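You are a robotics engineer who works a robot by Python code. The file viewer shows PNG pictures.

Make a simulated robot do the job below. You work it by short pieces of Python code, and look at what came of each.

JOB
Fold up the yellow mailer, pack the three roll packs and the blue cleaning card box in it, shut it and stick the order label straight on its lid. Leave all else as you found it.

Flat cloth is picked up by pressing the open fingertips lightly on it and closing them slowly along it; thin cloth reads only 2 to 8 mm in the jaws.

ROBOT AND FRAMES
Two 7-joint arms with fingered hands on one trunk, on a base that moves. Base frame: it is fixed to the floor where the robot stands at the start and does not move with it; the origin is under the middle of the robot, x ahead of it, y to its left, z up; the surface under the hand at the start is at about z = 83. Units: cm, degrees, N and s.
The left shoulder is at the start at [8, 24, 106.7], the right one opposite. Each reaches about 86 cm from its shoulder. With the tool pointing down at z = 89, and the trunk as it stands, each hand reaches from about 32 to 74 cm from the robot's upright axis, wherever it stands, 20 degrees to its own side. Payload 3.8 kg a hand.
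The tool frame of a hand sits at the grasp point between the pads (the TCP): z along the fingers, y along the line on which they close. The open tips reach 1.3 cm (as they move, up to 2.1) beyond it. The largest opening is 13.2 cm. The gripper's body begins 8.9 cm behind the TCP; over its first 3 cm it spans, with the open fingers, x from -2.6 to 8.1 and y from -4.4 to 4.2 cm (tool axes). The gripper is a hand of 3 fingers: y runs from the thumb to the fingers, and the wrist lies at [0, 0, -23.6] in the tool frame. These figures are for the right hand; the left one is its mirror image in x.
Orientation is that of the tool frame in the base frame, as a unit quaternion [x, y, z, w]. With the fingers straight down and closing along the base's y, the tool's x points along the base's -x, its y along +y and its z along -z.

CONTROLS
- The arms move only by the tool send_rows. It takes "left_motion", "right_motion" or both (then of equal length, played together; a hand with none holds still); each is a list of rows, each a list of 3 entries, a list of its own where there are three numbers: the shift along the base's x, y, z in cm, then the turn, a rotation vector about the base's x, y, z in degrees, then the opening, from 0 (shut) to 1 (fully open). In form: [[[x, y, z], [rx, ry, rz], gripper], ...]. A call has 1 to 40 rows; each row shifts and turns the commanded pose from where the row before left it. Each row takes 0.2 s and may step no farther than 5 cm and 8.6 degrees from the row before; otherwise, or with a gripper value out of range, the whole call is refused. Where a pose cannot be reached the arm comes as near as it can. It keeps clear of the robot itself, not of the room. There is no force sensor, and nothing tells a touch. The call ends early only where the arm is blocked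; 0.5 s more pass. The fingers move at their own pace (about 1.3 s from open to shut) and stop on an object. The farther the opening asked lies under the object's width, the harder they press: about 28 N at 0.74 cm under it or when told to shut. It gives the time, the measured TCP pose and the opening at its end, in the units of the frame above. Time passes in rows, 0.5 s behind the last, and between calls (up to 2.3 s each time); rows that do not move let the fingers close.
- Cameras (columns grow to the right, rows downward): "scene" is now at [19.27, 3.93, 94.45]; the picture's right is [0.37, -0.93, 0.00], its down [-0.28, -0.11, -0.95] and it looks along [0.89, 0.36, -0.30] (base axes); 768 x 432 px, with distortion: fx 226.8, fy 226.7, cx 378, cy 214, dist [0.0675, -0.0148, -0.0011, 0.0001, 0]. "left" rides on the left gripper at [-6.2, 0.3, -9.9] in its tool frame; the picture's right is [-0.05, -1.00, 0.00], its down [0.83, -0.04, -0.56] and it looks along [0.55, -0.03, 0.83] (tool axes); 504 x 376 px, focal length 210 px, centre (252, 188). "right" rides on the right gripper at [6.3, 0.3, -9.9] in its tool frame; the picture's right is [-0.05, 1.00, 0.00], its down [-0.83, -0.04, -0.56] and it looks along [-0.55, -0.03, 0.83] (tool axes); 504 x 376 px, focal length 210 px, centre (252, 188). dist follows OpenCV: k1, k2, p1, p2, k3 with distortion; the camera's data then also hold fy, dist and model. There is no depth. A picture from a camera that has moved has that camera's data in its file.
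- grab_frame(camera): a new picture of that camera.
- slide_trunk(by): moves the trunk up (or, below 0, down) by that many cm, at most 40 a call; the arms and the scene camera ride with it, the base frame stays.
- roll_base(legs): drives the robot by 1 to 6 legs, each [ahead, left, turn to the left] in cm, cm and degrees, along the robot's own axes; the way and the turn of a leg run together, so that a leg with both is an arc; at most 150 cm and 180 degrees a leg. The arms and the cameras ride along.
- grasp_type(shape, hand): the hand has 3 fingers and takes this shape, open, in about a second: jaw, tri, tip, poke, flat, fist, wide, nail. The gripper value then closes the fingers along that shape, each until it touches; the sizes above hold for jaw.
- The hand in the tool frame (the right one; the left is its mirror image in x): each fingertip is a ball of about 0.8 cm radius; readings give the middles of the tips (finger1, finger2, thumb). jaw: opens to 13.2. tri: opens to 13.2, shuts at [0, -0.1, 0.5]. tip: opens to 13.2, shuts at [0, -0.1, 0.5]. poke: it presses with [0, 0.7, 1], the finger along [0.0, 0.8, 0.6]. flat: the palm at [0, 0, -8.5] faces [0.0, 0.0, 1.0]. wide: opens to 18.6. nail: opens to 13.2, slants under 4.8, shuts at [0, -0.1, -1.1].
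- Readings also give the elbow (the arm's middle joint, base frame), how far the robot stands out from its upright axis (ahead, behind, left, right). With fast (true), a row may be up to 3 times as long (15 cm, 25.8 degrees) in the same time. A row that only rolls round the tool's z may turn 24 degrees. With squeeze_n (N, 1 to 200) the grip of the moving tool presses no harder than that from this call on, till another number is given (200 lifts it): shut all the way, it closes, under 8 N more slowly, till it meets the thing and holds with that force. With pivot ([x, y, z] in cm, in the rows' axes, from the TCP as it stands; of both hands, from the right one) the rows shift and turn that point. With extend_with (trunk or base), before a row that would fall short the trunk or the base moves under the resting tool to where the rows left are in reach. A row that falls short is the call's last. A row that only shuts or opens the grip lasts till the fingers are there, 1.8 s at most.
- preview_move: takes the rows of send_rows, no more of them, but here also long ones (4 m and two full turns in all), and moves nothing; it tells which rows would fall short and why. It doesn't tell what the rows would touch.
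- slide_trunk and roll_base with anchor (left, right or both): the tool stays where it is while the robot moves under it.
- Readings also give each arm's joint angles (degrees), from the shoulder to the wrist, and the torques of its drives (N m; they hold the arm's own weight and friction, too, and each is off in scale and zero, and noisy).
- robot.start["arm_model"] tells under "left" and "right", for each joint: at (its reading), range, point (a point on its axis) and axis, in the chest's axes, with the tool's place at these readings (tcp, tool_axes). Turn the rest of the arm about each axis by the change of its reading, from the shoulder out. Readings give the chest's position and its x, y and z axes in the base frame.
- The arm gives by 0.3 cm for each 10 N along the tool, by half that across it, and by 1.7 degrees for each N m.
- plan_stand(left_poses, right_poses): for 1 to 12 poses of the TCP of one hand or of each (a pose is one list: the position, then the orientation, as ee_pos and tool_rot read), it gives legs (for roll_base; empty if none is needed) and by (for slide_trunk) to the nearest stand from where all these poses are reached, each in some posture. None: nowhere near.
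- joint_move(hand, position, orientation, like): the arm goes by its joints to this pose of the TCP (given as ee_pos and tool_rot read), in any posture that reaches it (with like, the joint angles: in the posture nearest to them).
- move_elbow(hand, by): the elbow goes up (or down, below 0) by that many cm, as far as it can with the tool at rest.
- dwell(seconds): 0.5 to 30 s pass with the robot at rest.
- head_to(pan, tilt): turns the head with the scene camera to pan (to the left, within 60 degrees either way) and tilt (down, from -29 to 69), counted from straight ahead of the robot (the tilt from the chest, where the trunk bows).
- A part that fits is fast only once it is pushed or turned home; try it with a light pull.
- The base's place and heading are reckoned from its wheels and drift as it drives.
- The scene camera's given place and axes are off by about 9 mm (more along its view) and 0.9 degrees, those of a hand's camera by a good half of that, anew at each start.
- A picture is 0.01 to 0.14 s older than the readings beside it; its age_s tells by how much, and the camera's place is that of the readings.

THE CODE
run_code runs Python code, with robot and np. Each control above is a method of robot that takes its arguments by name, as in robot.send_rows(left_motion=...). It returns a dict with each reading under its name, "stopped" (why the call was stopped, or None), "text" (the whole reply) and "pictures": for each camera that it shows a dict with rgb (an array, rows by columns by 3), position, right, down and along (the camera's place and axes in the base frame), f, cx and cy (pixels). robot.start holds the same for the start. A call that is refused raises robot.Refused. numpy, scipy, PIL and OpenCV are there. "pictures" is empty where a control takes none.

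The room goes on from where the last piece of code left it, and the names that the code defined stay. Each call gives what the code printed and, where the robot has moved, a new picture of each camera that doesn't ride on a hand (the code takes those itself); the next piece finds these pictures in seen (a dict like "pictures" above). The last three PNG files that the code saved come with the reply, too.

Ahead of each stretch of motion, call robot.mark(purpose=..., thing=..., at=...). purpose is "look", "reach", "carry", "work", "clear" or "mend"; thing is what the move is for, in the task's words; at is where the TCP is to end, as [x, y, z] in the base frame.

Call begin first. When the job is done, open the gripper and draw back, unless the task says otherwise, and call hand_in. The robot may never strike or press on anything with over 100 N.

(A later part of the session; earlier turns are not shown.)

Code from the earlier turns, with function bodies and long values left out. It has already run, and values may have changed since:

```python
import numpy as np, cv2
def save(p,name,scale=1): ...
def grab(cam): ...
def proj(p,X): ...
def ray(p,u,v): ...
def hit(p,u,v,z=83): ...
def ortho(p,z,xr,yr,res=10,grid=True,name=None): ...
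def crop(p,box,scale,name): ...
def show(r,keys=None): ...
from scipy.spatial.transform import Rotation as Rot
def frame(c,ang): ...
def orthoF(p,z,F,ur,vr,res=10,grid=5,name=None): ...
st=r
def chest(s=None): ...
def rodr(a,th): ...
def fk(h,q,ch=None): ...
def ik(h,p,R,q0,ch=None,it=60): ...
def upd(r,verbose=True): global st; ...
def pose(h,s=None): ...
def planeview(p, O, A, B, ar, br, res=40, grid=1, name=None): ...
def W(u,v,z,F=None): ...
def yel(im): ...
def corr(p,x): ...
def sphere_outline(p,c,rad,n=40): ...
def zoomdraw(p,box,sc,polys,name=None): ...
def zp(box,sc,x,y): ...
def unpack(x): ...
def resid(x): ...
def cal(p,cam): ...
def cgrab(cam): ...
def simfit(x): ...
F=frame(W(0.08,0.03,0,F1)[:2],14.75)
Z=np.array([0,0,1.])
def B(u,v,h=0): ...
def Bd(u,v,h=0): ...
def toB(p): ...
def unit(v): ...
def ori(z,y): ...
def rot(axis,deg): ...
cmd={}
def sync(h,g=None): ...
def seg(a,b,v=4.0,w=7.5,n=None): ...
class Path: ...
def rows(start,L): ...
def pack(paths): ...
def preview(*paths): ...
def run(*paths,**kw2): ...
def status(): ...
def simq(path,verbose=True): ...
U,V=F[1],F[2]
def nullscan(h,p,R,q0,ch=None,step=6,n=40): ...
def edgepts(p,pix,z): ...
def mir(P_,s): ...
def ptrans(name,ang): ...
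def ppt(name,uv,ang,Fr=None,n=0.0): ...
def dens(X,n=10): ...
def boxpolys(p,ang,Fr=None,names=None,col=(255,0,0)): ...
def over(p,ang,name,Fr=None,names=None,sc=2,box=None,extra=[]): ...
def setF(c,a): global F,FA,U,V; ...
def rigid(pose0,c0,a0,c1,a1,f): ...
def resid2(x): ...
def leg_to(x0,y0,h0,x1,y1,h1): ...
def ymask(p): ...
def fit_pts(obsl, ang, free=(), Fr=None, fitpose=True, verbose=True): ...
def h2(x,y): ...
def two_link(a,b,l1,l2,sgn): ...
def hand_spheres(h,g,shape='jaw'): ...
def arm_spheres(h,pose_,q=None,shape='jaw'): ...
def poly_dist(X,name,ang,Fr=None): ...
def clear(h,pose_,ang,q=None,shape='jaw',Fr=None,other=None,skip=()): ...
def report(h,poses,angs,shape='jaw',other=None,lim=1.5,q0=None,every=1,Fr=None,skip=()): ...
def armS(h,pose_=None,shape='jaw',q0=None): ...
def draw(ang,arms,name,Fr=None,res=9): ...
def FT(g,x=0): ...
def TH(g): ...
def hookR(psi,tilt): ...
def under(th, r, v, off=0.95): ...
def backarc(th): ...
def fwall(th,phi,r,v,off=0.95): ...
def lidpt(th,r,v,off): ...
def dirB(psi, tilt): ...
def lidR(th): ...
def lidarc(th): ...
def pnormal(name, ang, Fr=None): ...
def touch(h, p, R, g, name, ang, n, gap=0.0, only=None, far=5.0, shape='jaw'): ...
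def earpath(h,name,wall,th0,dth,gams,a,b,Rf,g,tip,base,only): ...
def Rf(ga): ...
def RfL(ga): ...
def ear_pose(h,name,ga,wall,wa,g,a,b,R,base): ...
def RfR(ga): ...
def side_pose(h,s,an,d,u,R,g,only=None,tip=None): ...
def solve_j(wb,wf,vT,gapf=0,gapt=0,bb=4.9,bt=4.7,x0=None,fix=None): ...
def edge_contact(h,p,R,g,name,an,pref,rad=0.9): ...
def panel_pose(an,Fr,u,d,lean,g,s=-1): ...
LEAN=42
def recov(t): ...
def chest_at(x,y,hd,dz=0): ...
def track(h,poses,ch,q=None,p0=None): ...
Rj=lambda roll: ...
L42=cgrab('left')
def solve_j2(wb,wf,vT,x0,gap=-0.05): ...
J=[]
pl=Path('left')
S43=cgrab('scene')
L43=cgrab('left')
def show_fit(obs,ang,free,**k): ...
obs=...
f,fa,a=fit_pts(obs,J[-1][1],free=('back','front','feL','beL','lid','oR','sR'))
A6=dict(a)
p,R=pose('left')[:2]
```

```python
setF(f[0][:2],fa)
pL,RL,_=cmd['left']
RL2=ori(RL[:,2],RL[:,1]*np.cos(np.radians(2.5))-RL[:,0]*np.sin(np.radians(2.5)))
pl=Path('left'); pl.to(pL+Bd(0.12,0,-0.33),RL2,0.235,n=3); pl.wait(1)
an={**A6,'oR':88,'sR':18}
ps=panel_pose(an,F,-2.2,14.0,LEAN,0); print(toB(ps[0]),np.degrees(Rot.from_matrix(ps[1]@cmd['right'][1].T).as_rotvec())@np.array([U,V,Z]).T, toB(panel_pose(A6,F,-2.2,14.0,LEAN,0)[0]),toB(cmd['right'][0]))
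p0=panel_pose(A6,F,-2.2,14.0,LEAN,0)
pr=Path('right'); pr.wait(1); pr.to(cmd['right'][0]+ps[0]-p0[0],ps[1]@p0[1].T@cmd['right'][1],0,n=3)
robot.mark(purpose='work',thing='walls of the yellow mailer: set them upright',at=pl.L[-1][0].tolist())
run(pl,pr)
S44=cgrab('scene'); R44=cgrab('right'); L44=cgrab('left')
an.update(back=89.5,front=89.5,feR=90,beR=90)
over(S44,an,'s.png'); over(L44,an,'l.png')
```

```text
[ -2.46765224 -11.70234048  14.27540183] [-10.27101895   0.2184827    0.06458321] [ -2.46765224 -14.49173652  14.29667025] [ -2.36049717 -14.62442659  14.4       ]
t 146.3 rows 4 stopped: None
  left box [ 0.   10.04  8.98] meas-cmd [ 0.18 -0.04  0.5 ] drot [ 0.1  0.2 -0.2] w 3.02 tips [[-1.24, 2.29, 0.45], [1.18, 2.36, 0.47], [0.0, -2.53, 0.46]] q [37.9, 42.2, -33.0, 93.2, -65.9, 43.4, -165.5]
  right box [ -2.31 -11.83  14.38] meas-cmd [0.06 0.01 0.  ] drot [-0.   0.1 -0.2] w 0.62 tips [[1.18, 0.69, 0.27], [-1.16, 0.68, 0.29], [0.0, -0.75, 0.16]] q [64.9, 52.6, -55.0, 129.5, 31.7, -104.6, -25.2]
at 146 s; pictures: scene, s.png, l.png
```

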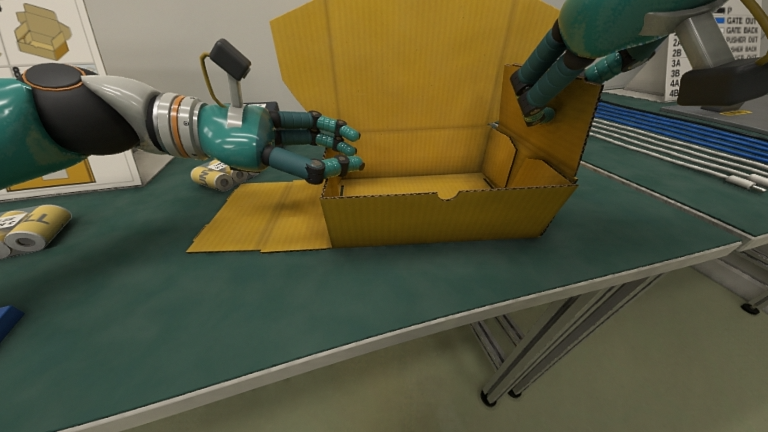

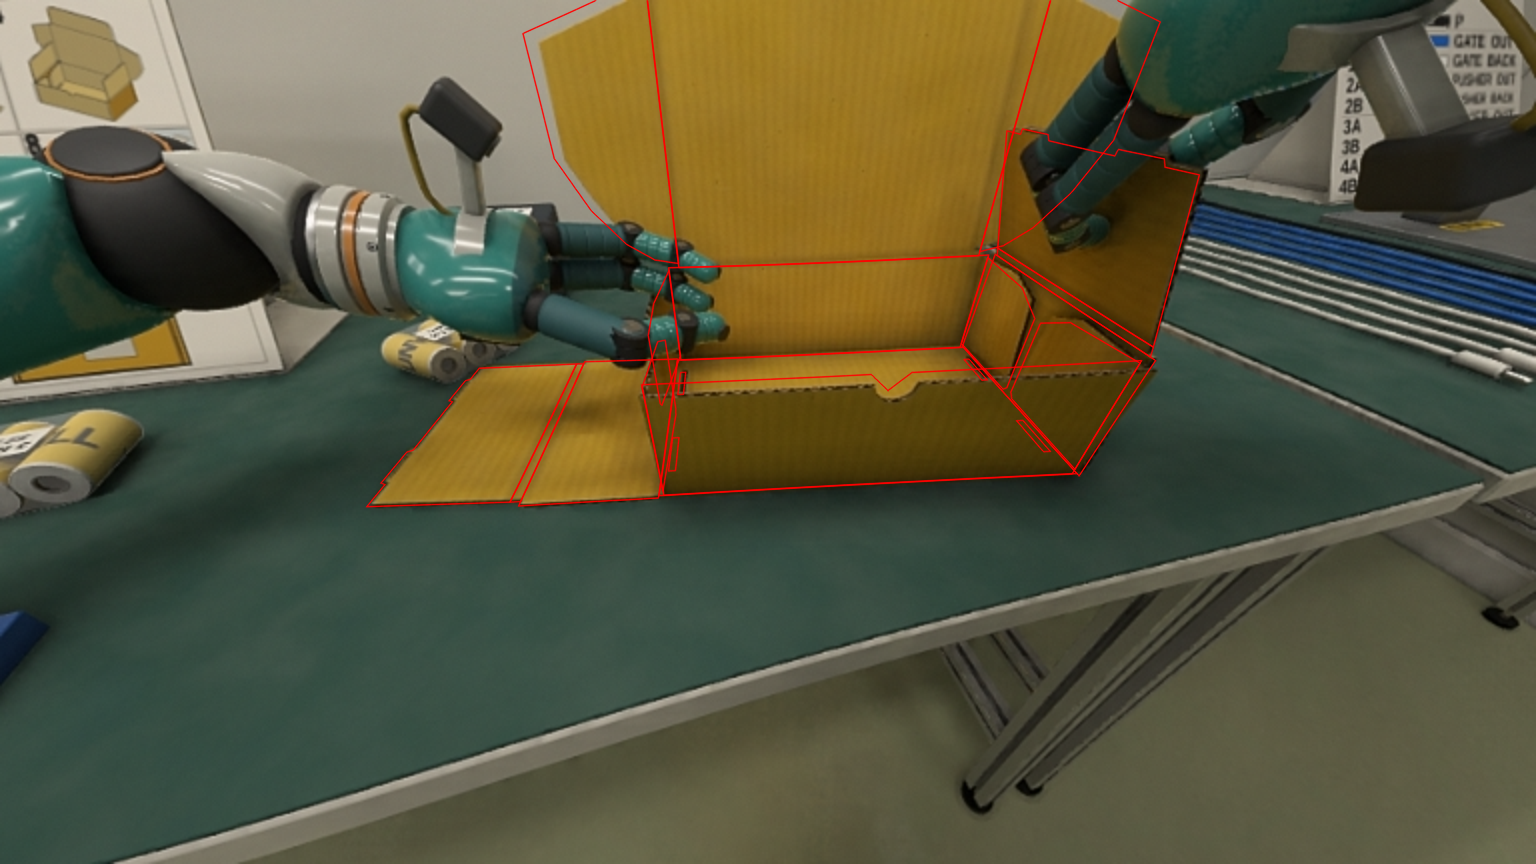

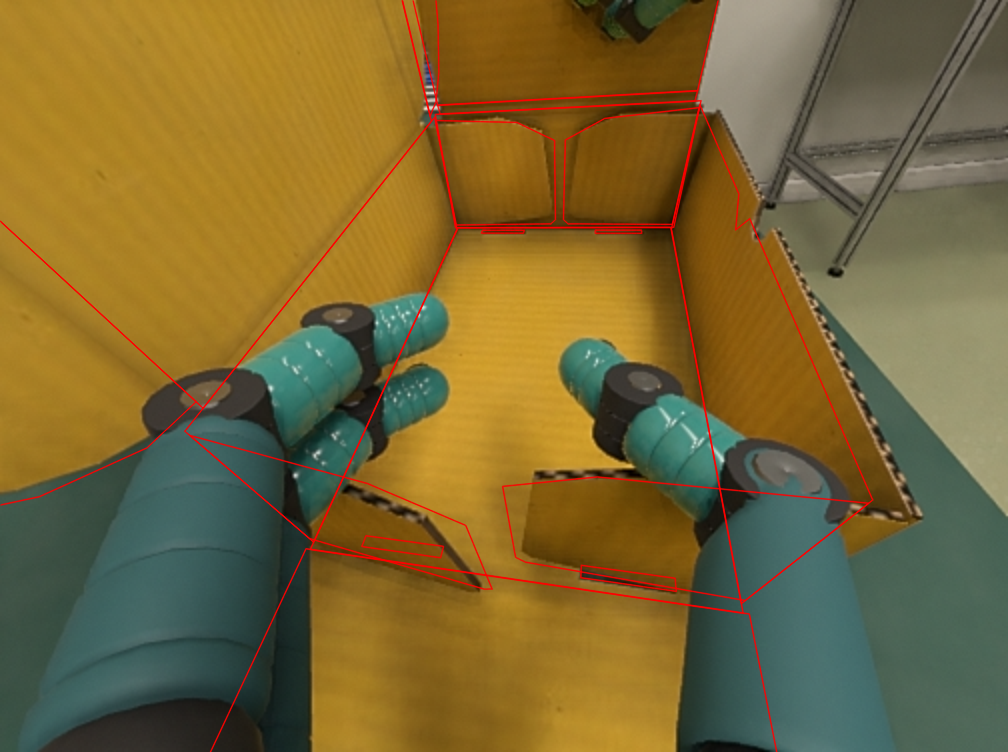

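```python
L45=cgrab('left'); S45=cgrab('scene')
obs=[(S44,'wL',(29.8188,19.2768),h2(539,43)),(S44,'front',(-16.4656,12.8),h2(641,397)),(S44,'front',(-16.4656,-12.8),h2(1154,369)),(S44,'iL',(-7.88,29.87),h2(373,504)),(S44,'front',(-8.33,-12.9),h2(1078,473)),
 (L44,'beL',(8.85,20.72),h2(481,586)),(L44,'beL',(14.7086,20.833),h2(424,517)),(L44,'feL',(-14.7086,20.833),h2(535,475)),(L44,'feL',(-8.85,20.72),h2(523,553)),
 (L44,'base',(8.33,-13),h2(457,228)),(L44,'base',(-8.33,-13),h2(672,229)),(L44,'front',(-16.4656,-12.8),h2(718,111)),(L44,'front',(-16.4656,12.8),h2(919,518)),(L44,'back',(16.5,-12.8),h2(427,124)),
 (L44,'beR',(14.7086,-20.833),h2(543,131)),(S44,'oR',(-8.534,-21.28),h2(1156,358)),(S44,'iR',(-7.88,-29.87),h2(1205,172))]
f,fa,a=fit_pts(obs,an,free=('back','front','feL','beL','lid','oR','sR'))
A6=dict(a); p,R=pose('left')[:2]
print(np.round(edge_contact('left',p,R,0.225,'beL',A6,'f2'),2),np.round(edge_contact('left',p,R,0.25,'feL',A6,'th'),2))
print({k:v for k,v in clear('left',(p,R,0.235),A6,np.array(st['left_joint angles'])).items() if v[0]<2})
print(st['left_joint torques'])
over(L45,a,'l.png',Fr=f); crop(S45['rgb'],(220,80,400,220),7,'s.png') if False else over(S45,a,'s.png',Fr=f,sc=7,box=(190,80,400,230))
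over(R44,a,'r.png',Fr=f)
```

```text
du,dv,da [ 0.    0.03 -0.23] {'back': np.float64(83.3), 'front': np.float64(82.8), 'feL': np.float64(91.6), 'beL': np.float64(81.8), 'lid': np.float64(-5.8), 'oR': np.float64(87.7), 'sR': np.float64(17.0)} res [ 0.7 -1.3 -1.7 -0.8  0.1  1.2 -3.3  0.4 -2.6  0.5 -0.4  1.2  0.7 -0.5
 -3.6 -0.1 -2.2 -0.2  0.4 -0.1 -0.3 -0.5 -0.5 -3.   1.6 -4.6 -2.1 -2.8
  0.2 -2.  -0.1  1.3  0.1  0.5]
[-0.21  5.46 -2.59] [-0.11  4.85 -3.16]
{'feL': (-0.27, 'thm'), 'beL': (-0.34, 'f2m')}
[7.9, 6.56, 3.1, 1.18, -0.5, 0.46, 0.17]
at 146 s; pictures: l.png, s.png, r.png
```

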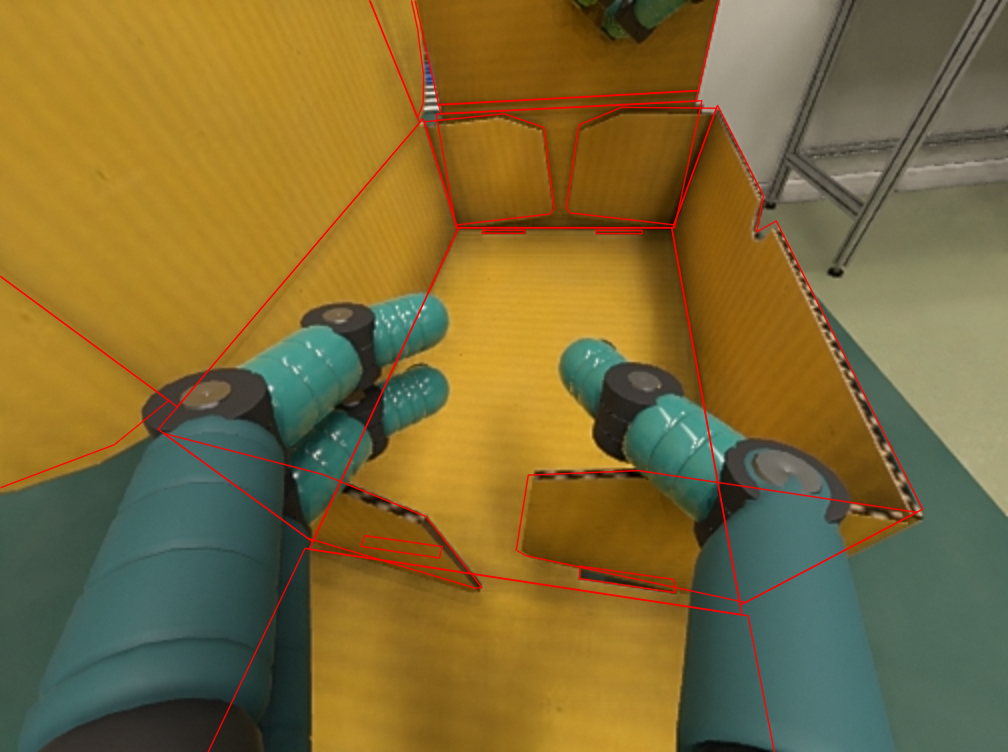

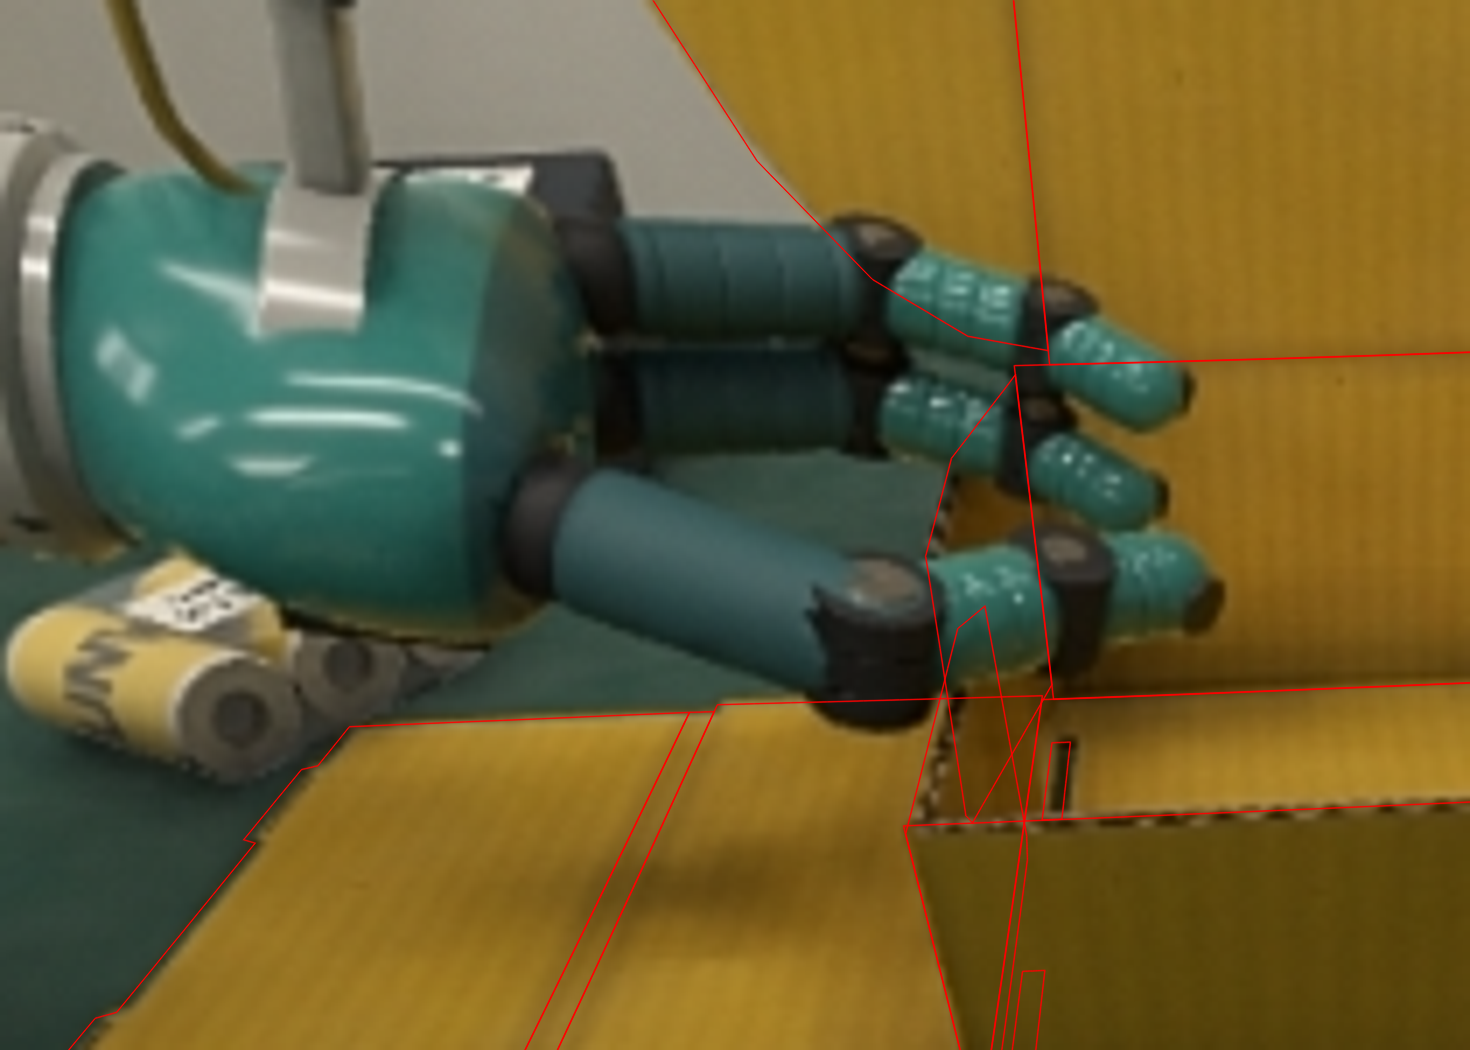

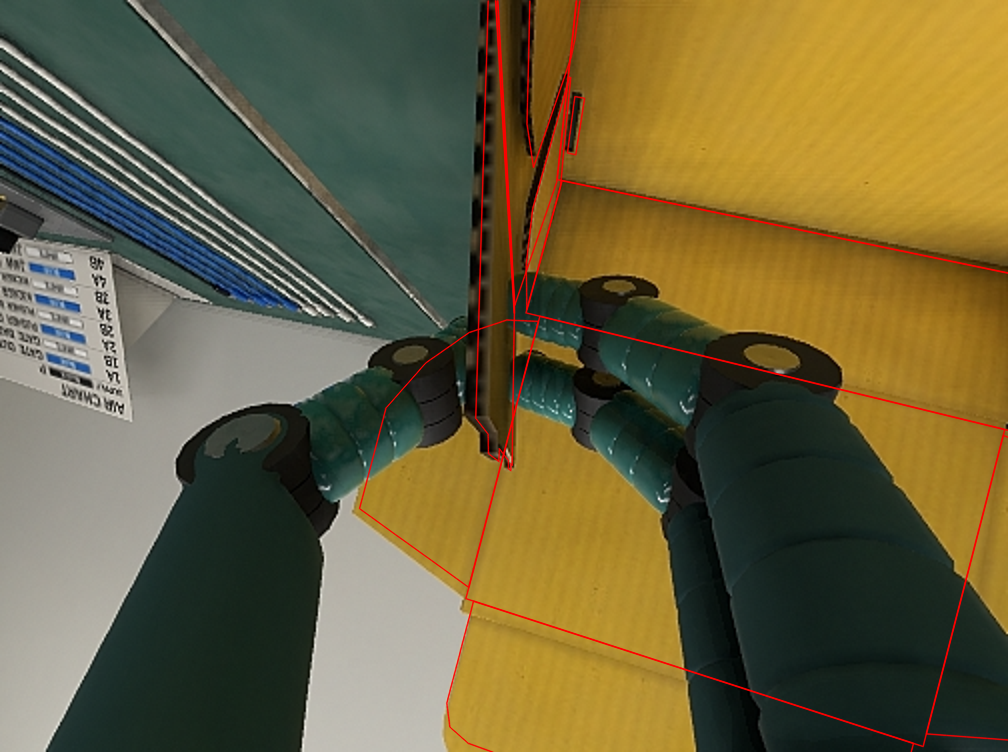

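```python
pl=Path('left'); pl.by(Bd(0.05,-1.0,0.0),g=0.0,n=4); pl.wait(2)
robot.mark(purpose='work',thing='walls of the yellow mailer: set them upright',at=pl.L[-1][0].tolist())
run(pl,squeeze_n=12)
S46=cgrab('scene'); R46=cgrab('right'); L46=cgrab('left')
an={**A6,'back':87,'front':87,'feL':103,'beL':92}
over(S46,an,'s.png'); over(L46,an,'l.png')
```

```text
t 148.0 rows 6 stopped: None
  left box [-0.19  9.07  8.53] meas-cmd [-0.07 -0.01  0.05] drot [ 0.2  0.1 -0.4] w 0.72 tips [[-1.25, 0.52, 0.12], [1.25, 0.65, 0.2], [-0.05, -0.45, -0.08]] q [38.4, 41.2, -33.9, 92.9, -66.9, 42.6, -165.1]
  right box [ -2.47 -11.75  14.47] meas-cmd [-0.11  0.09  0.09] drot [0.1 0.1 0. ] w 0.65 tips [[1.18, 0.69, 0.27], [-1.16, 0.68, 0.29], [0.0, -0.75, 0.16]] q [64.9, 52.6, -54.9, 129.6, 31.8, -104.6, -25.2]
at 148 s; pictures: scene, s.png, l.png
```

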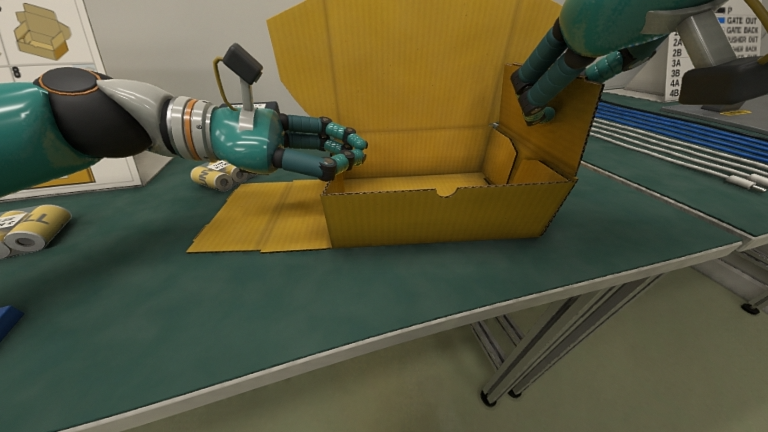

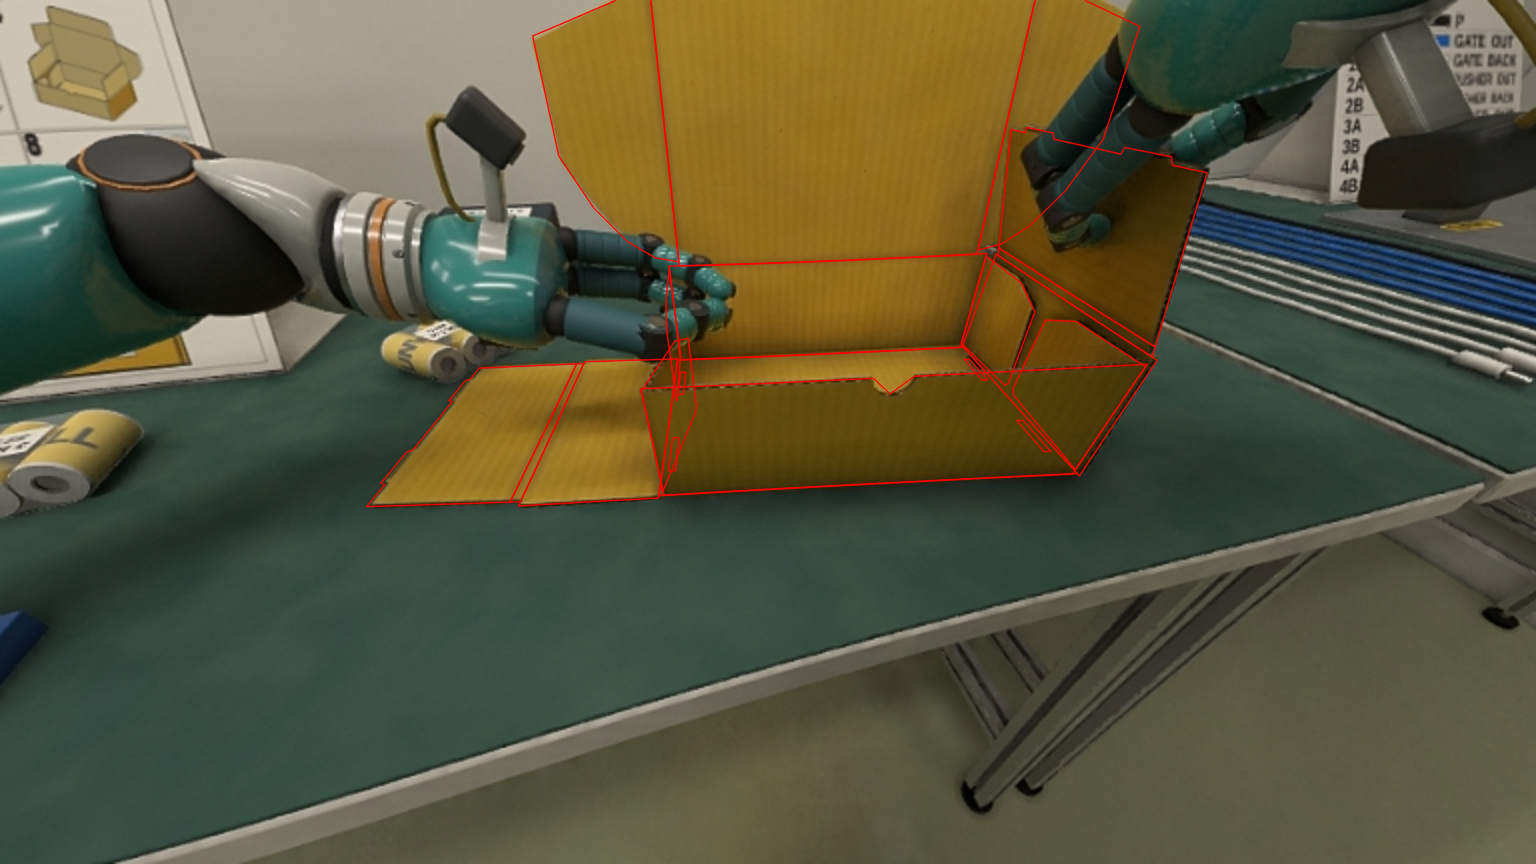

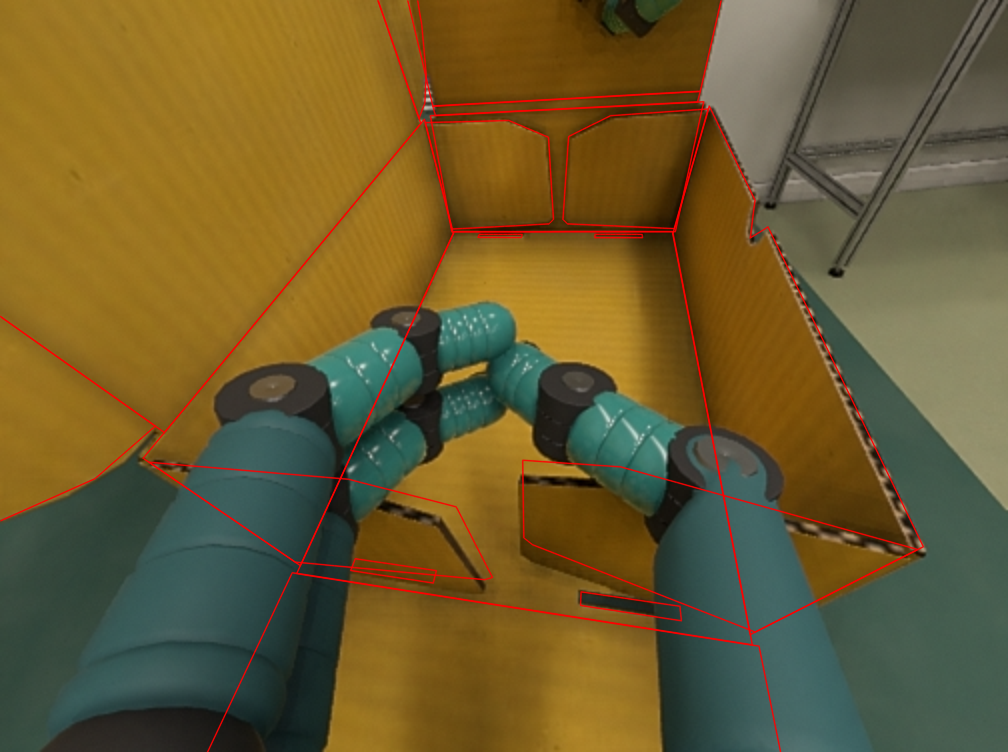

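```python
A8={**A6,'back':87.3,'front':87.3,'feL':98,'beL':86,'feR':90,'beR':90,'oR':91}
def Rs(lam,tau,s=-1):
    # closing across the side wall, fingers inside; lam: lean toward the robot, tau: tilt from outside
    R=ori(dirB(0,lam),-s*V); return rot(U,-s*tau)@R
def fold_pose(h,s,phi,r,u,lam,tau,g,dig,base,o=91):
    sd='L' if s>0 else 'R'; an={**base,'o'+sd:o,'s'+sd:phi/2,'i'+sd:phi/2}
    R=Rs(lam,tau,s); tip=TH(g) if dig=='th' else FT(g,0)
    X=ppt('i'+sd,(u,s*(21.887+r)),an)[0]; n=-pnormal('i'+sd,an)
    p=touch(h,X+0.8*n-R@tip,R,g,'i'+sd,an,n,only=dig,far=1.5)
    return (p,R,g),an
print(np.degrees(Rot.from_matrix(Rs(42,-10)@cmd['right'][1].T).magnitude()),(Rs(12,14)[:,2]@np.array([U,V,Z]).T))
seq=[(16,4.7,-1.5,41,-8,.12,'th'),(22,4.3,-1,37,-5,.25,'th'),(34,4.2,-1,32,-2,.35,'th'),(47,4.2,-1,27,2,.38,'th'),(60,4.2,-1,22,6,.38,'th'),(72,4.2,-1,17,10,.35,'th'),(83,4.2,-1,13,13,.28,'th'),(91,4.2,-1,12,15,.18,'th'),(94,4.2,-1,12,15,.1,'th'),(94,4.2,-1,12,13,.04,'th'),
 (94,6.4,-1,12,6,.04,'f'),(94,6.4,-1,12,-1,.06,'f')]
FP=[fold_pose('right',-1,*q_,A8) for q_ in seq]
q=report('right',[x[0] for x in FP],[x[1] for x in FP],lim=1.5,other=armS('left',cmd['left']))
for (p,R,g),an in FP: print(toB(p+R@TH(g)).round(1),toB(p+R@FT(g,1.2)).round(1))
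```

```text
7.68148261843687 [ 0.20791169  0.23663532 -0.94909244]
0 [ -1.8 -10.8  13.9] q [61, 54, -50, 129, 36, -97, -23]  {'iR': (0.0, 'thd')}
1 [-1.3 -9.6 13.5] q [62, 52, -48, 125, 41, -96, -24]  {'iR': (0.0, 'thd')}
2 [-1.2 -8.  13.3] q [64, 49, -46, 121, 47, -97, -24]  {'iR': (-0.0, 'thd')}
3 [-1.2 -7.  13.1] q [64, 48, -44, 117, 53, -96, -25]  {'iR': (0.0, 'thd')}
4 [-1.2 -6.2 12.6] q [64, 47, -42, 113, 59, -95, -27]  {'iR': (-0.0, 'thd')}
5 [-1.1 -5.9 12.1] q [63, 46, -40, 109, 64, -93, -30]  {'iR': (0.0, 'thd')}
6 [-1.1 -6.  11.4] q [62, 46, -38, 105, 69, -92, -33]  {'iR': (-0.0, 'thd')}
7 [-1.1 -6.4 10.7] q [61, 47, -37, 104, 70, -91, -35]  {'iR': (-0.0, 'thd')}
8 [-1.1 -6.9 10.3] q [60, 47, -37, 104, 70, -90, -36]  {'iR': (0.0, 'thd')}
9 [-1.1 -7.2 10.2] q [61, 47, -38, 104, 69, -91, -35]  {'iR': (0.0, 'thd')}
10 [-1.1 -7.2  9.9] q [64, 45, -43, 104, 66, -96, -33]  {'iR': (-0.18, 'thd')}
11 [-1.1 -7.3 10. ] q [68, 43, -47, 103, 63, -101, -31]  {'iR': (0.0, 'f1d')}
[ -1.5 -12.5  13.8] [-2.4 -9.3 12.5]
[ -1.  -12.1  13.4] [-1.9 -7.2 12.2]
[ -1.  -11.2  13. ] [-2.  -4.9 12.1]
[ -1.  -10.3  12.5] [-2.  -3.6 12.2]
[-1.  -9.5 11.9] [-2.1 -2.8 12.1]
[-1.  -8.9 11.1] [-2.1 -2.6 11.8]
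[-1.  -8.5 10.3] [-2.2 -3.2 11.3]
[-1.  -8.3  9.7] [-2.2 -4.3 10.5]
[-1.  -8.2  9.5] [-2.2 -5.2 10. ]
[-1.  -8.2  9.5] [-2.2 -6.   9.7]
[-1.  -8.2  9.3] [-2.2 -6.   9.3]
[-1.  -8.5  9.6] [-2.2 -6.   9.3]
at 148 s; pictures: none, as the robot has not moved
```

```python
pl=Path('left'); pl.by(-0.25*Z,n=1)
pr=Path('right'); pr.wait(1); pr.to(*FP[0][0],n=2)
for x in FP[1:5]: pr.to(*x[0],n=1)
pl.wait(len(pr.L)-1)
robot.mark(purpose='work',thing='right inner wall of the yellow mailer: fold it over the ears',at=pr.L[-1][0].tolist())
run(pl,pr)
S47=cgrab('scene'); R47=cgrab('right'); L47=cgrab('left')
an=FP[4][1]
over(S47,an,'s.png'); over(L47,an,'l.png'); over(R47,an,'r.png')
```

```text
t 150.0 rows 7 stopped: None
  left box [-0.05  9.09  8.31] meas-cmd [0.07 0.01 0.08] drot [ 0.3  0.  -0.2] w 0.01 tips [[-1.21, 0.36, 0.39], [1.26, 0.35, 0.45], [0.0, -0.31, 0.14]] q [38.4, 41.0, -33.9, 92.5, -66.9, 42.6, -165.4]
  right box [-1.26 -5.98 12.81] meas-cmd [-0.09  0.21  0.16] drot [-0.2  0.2 -0.2] w 5.8 tips [[1.16, 3.32, 0.54], [-1.17, 3.3, 0.64], [0.0, -4.34, 0.34]] q [64.1, 46.6, -41.8, 112.8, 58.6, -95.6, -26.6]
at 151 s; pictures: scene, s.png, l.png, r.png
```

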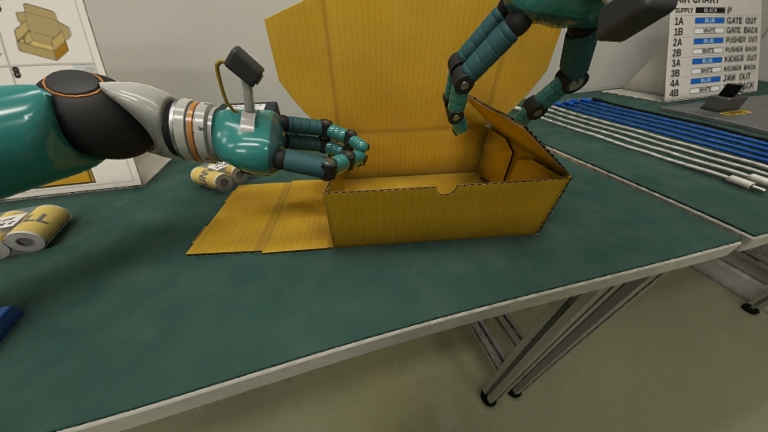

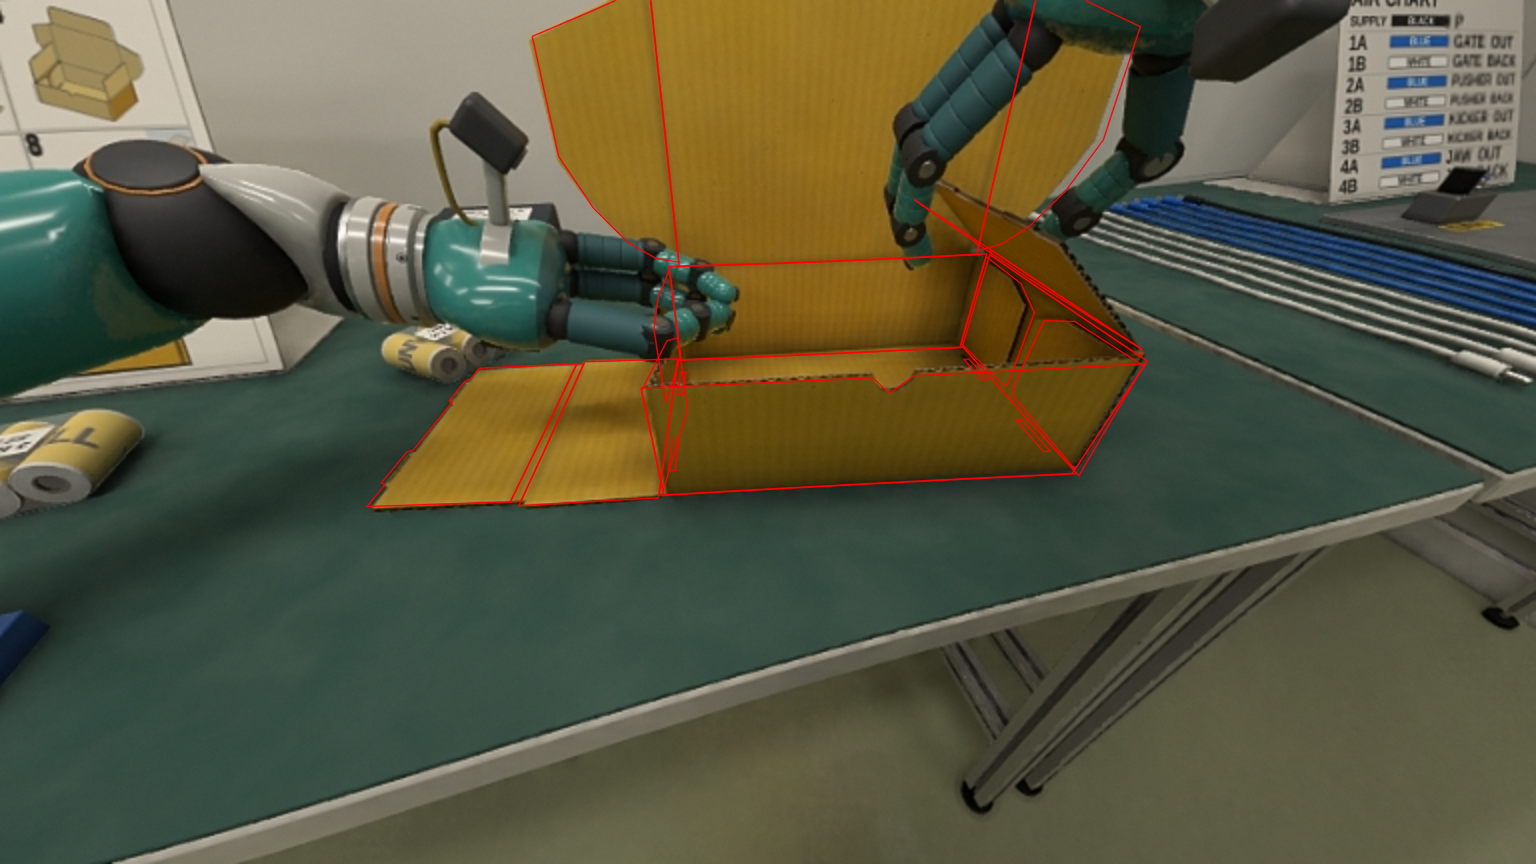

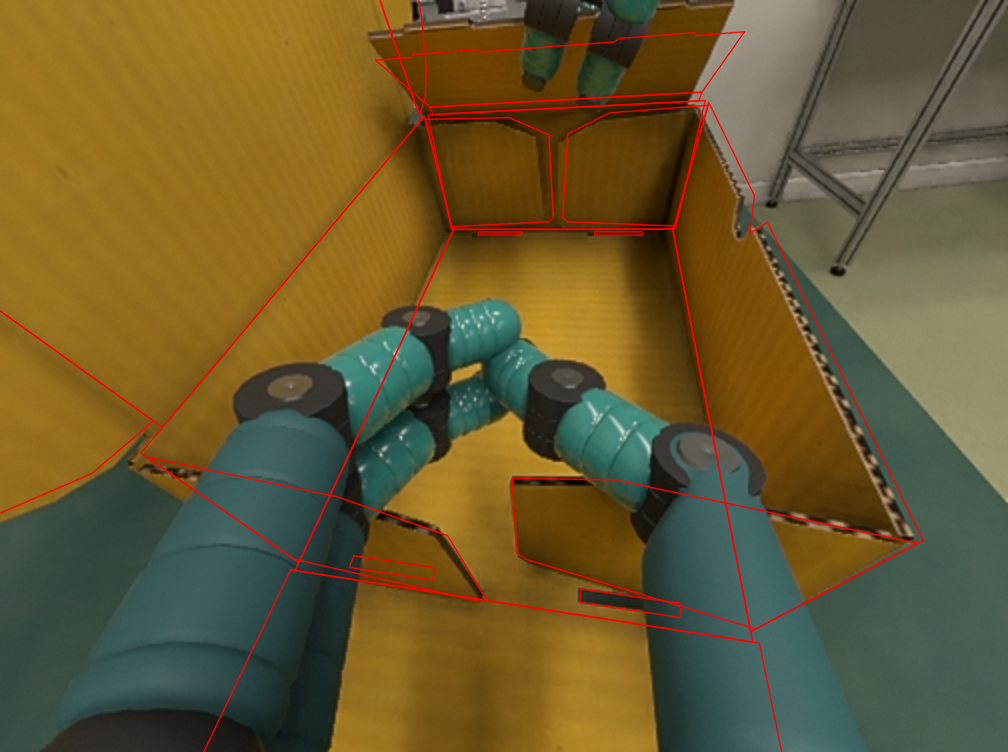

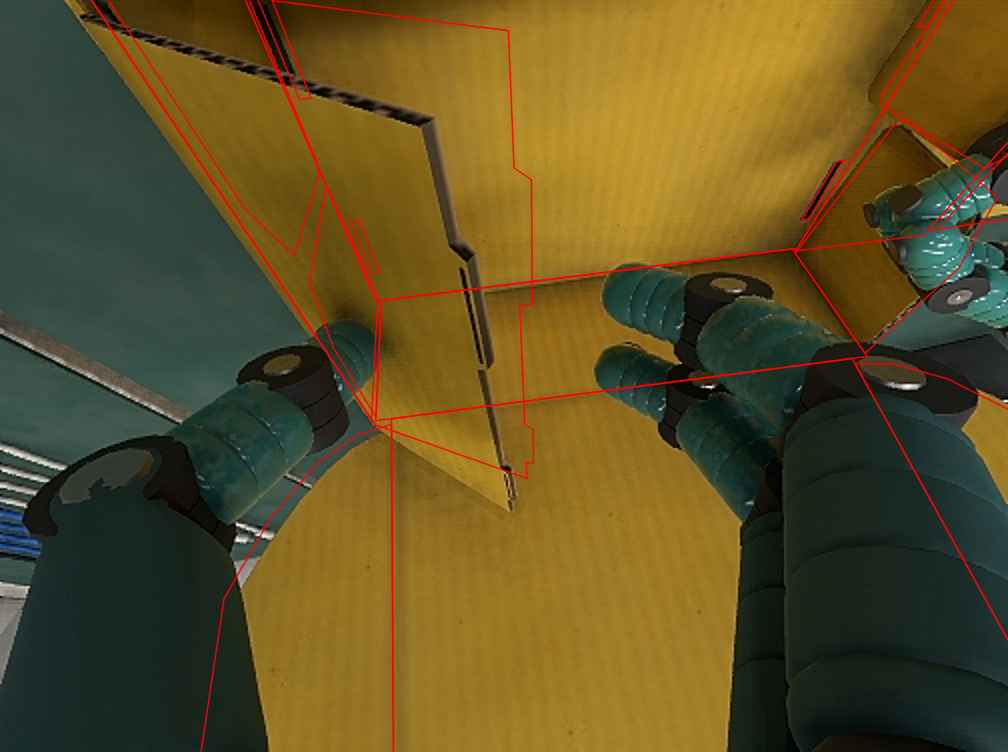

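```python
obs=[(S47,'wL',(29.8188,19.2768),h2(531,37)),(S47,'front',(-16.4656,12.8),h2(645,384)),(S47,'front',(-16.4656,-12.8),h2(1139,356)),(S47,'iL',(-7.88,29.87),h2(371,508)),(S47,'front',(-8.33,-12.9),h2(1071,467)),(S47,'front',(-8.33,12.9),h2(662,496)),
 (L47,'beL',(8.85,20.72),h2(482,597)),(L47,'beL',(14.7086,20.833),h2(441,532)),(L47,'feL',(-14.7086,20.833),h2(512,481)),(L47,'feL',(-8.85,20.72),h2(520,557)),
 (L47,'front',(-16.4656,-12.8),h2(700,108)),(L47,'front',(-16.4656,12.8),h2(908,538)),(L47,'back',(16.5,12.8),h2(131,463)),
 (L47,'iR',(7.88,-29.87),h2(369,35)),(R47,'iR',(-7.88,-29.87),h2(431,122)),(R47,'iR',(7.88,-29.87),h2(512,511)),(R47,'iR',(-8.18,-21.887),h2(88,15)),(R47,'base',(8.33,12.9),h2(795,250)),(R47,'base',(6.17,12.47),h2(803,220)),(R47,'base',(2.76,12.47),h2(841,161))]
f,fa,a=fit_pts(obs,an,free=('back','front','feL','beL','lid','oR','sR','iR'))
print(f[0],fa,st['left_joint torques'])
```

```text
du,dv,da [0.32 0.06 0.95] {'back': np.float64(86.9), 'front': np.float64(87.9), 'feL': np.float64(98.2), 'beL': np.float64(86.9), 'lid': np.float64(-7.4), 'oR': np.float64(89.1), 'sR': np.float64(41.0), 'iR': np.float64(10.1)} res [-0.1  0.2 -1.1  0.8 -0.4  0.6 -2.5  0.1 -1.   0.2  0.7 -1.2 -0.   0.8
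  0.5 -0.4 -3.6 -0.7 -1.9  0.1 -1.5 -3.   0.6 -1.9 -0.5 -1.7 -2.1 -5.4
 -0.1 -1.1 -0.3 -0.2  0.   0.1  0.3 -0.4  1.9  0.   0.   0.8]
[36.67149111 -0.14855873  0.        ] -1.8096861421481898 [9.76, 5.72, 5.05, 1.91, -0.01, -0.15, 0.18]
at 151 s; pictures: none, as the robot has not moved
```

```python
setF(f[0][:2],fa); A8={**a}
def fold_pose(h,s,phi,r,u,lam,tau,g,dig,base,o=90):
    sd='L' if s>0 else 'R'; s1=min(0.78*phi,70+0.17*max(phi-90,0)); an={**base,'o'+sd:o,'s'+sd:s1,'i'+sd:phi-s1}
    R=Rs(lam,tau,s); tip=TH(g) if dig=='th' else FT(g,0)
    X=ppt('i'+sd,(u,s*(21.887+r)),an)[0]; n=-pnormal('i'+sd,an)
    p=touch(h,X+0.8*n-R@tip,R,g,'i'+sd,an,n,only=dig,far=1.5)
    return (p,R,g),an
seq=[(73,4.3,-1.6,17,10,.38,'th'),(86,4.3,-1.6,13,13,.36,'th'),(96,4.3,-1.6,12,15,.28,'th'),(97,4.3,-1.6,12,15,.19,'th'),(97,4.3,-1.6,12,14,.11,'th'),(97,4.3,-1.6,12,11,.05,'th'),
 (97,6.4,-1.6,12,4,.05,'f'),(96,6.4,-1.6,12,-3,.05,'f')]
FP=[fold_pose('right',-1,*q_,A8) for q_ in seq]
q=report('right',[x[0] for x in FP],[x[1] for x in FP],lim=1.5,other=armS('left',cmd['left']))
pr=Path('right')
for x in FP: pr.to(*x[0],n=1)
pl=Path('left'); pl.by(-0.2*Z,n=1); pl.wait(len(pr.L)-1)
run(pl,pr)
S48=cgrab('scene'); R48=cgrab('right'); L48=cgrab('left')
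an=FP[-1][1]
over(S48,an,'s.png'); over(L48,an,'l.png'); over(R48,an,'r.png')
```

```text
0 [-1.7 -5.6 12. ] q [63, 46, -40, 109, 64, -94, -31]  {'iR': (0.0, 'thd')}
1 [-1.7 -5.3 11.2] q [62, 45, -39, 105, 68, -92, -33]  {'iR': (-0.0, 'thd')}
2 [-1.7 -5.7 10.3] q [61, 46, -38, 104, 70, -91, -35]  {'iR': (0.0, 'thd')}
3 [-1.7 -6.2 10.1] q [60, 46, -38, 104, 70, -90, -36]  {'iR': (-0.0, 'thd')}
4 [-1.7 -6.7  9.9] q [60, 47, -38, 104, 69, -91, -36]  {'iR': (0.0, 'thd')}
5 [-1.7 -7.1  9.8] q [61, 46, -40, 104, 68, -93, -36]  {'iR': (0.0, 'thd')}
6 [-1.7 -7.2  9.5] q [65, 45, -44, 104, 65, -97, -34]  {'iR': (-0.21, 'thd')}
7 [-1.7 -7.2  9.7] q [69, 43, -48, 103, 62, -102, -32]  {'iR': (0.0, 'f1d')}
t 153.0 rows 8 stopped: None
  left box [-0.22  9.01  8.26] meas-cmd [ 0.07 -0.02  0.23] drot [ 0.4 -0.1 -0.1] w 0.01 tips [[-1.21, 0.36, 0.39], [1.26, 0.35, 0.45], [0.0, -0.31, 0.14]] q [38.3, 40.9, -34.0, 92.5, -67.0, 42.6, -165.5]
  right box [-1.91 -7.1   9.79] meas-cmd [-0.2   0.09  0.05] drot [-0.1  0.1  0.2] w 0.57 tips [[1.19, 0.74, 0.35], [-1.24, 0.74, 0.37], [0.07, -0.64, 0.18]] q [68.8, 42.5, -47.9, 102.7, 61.9, -102.3, -31.6]
at 153 s; pictures: scene, s.png, l.png, r.png
```

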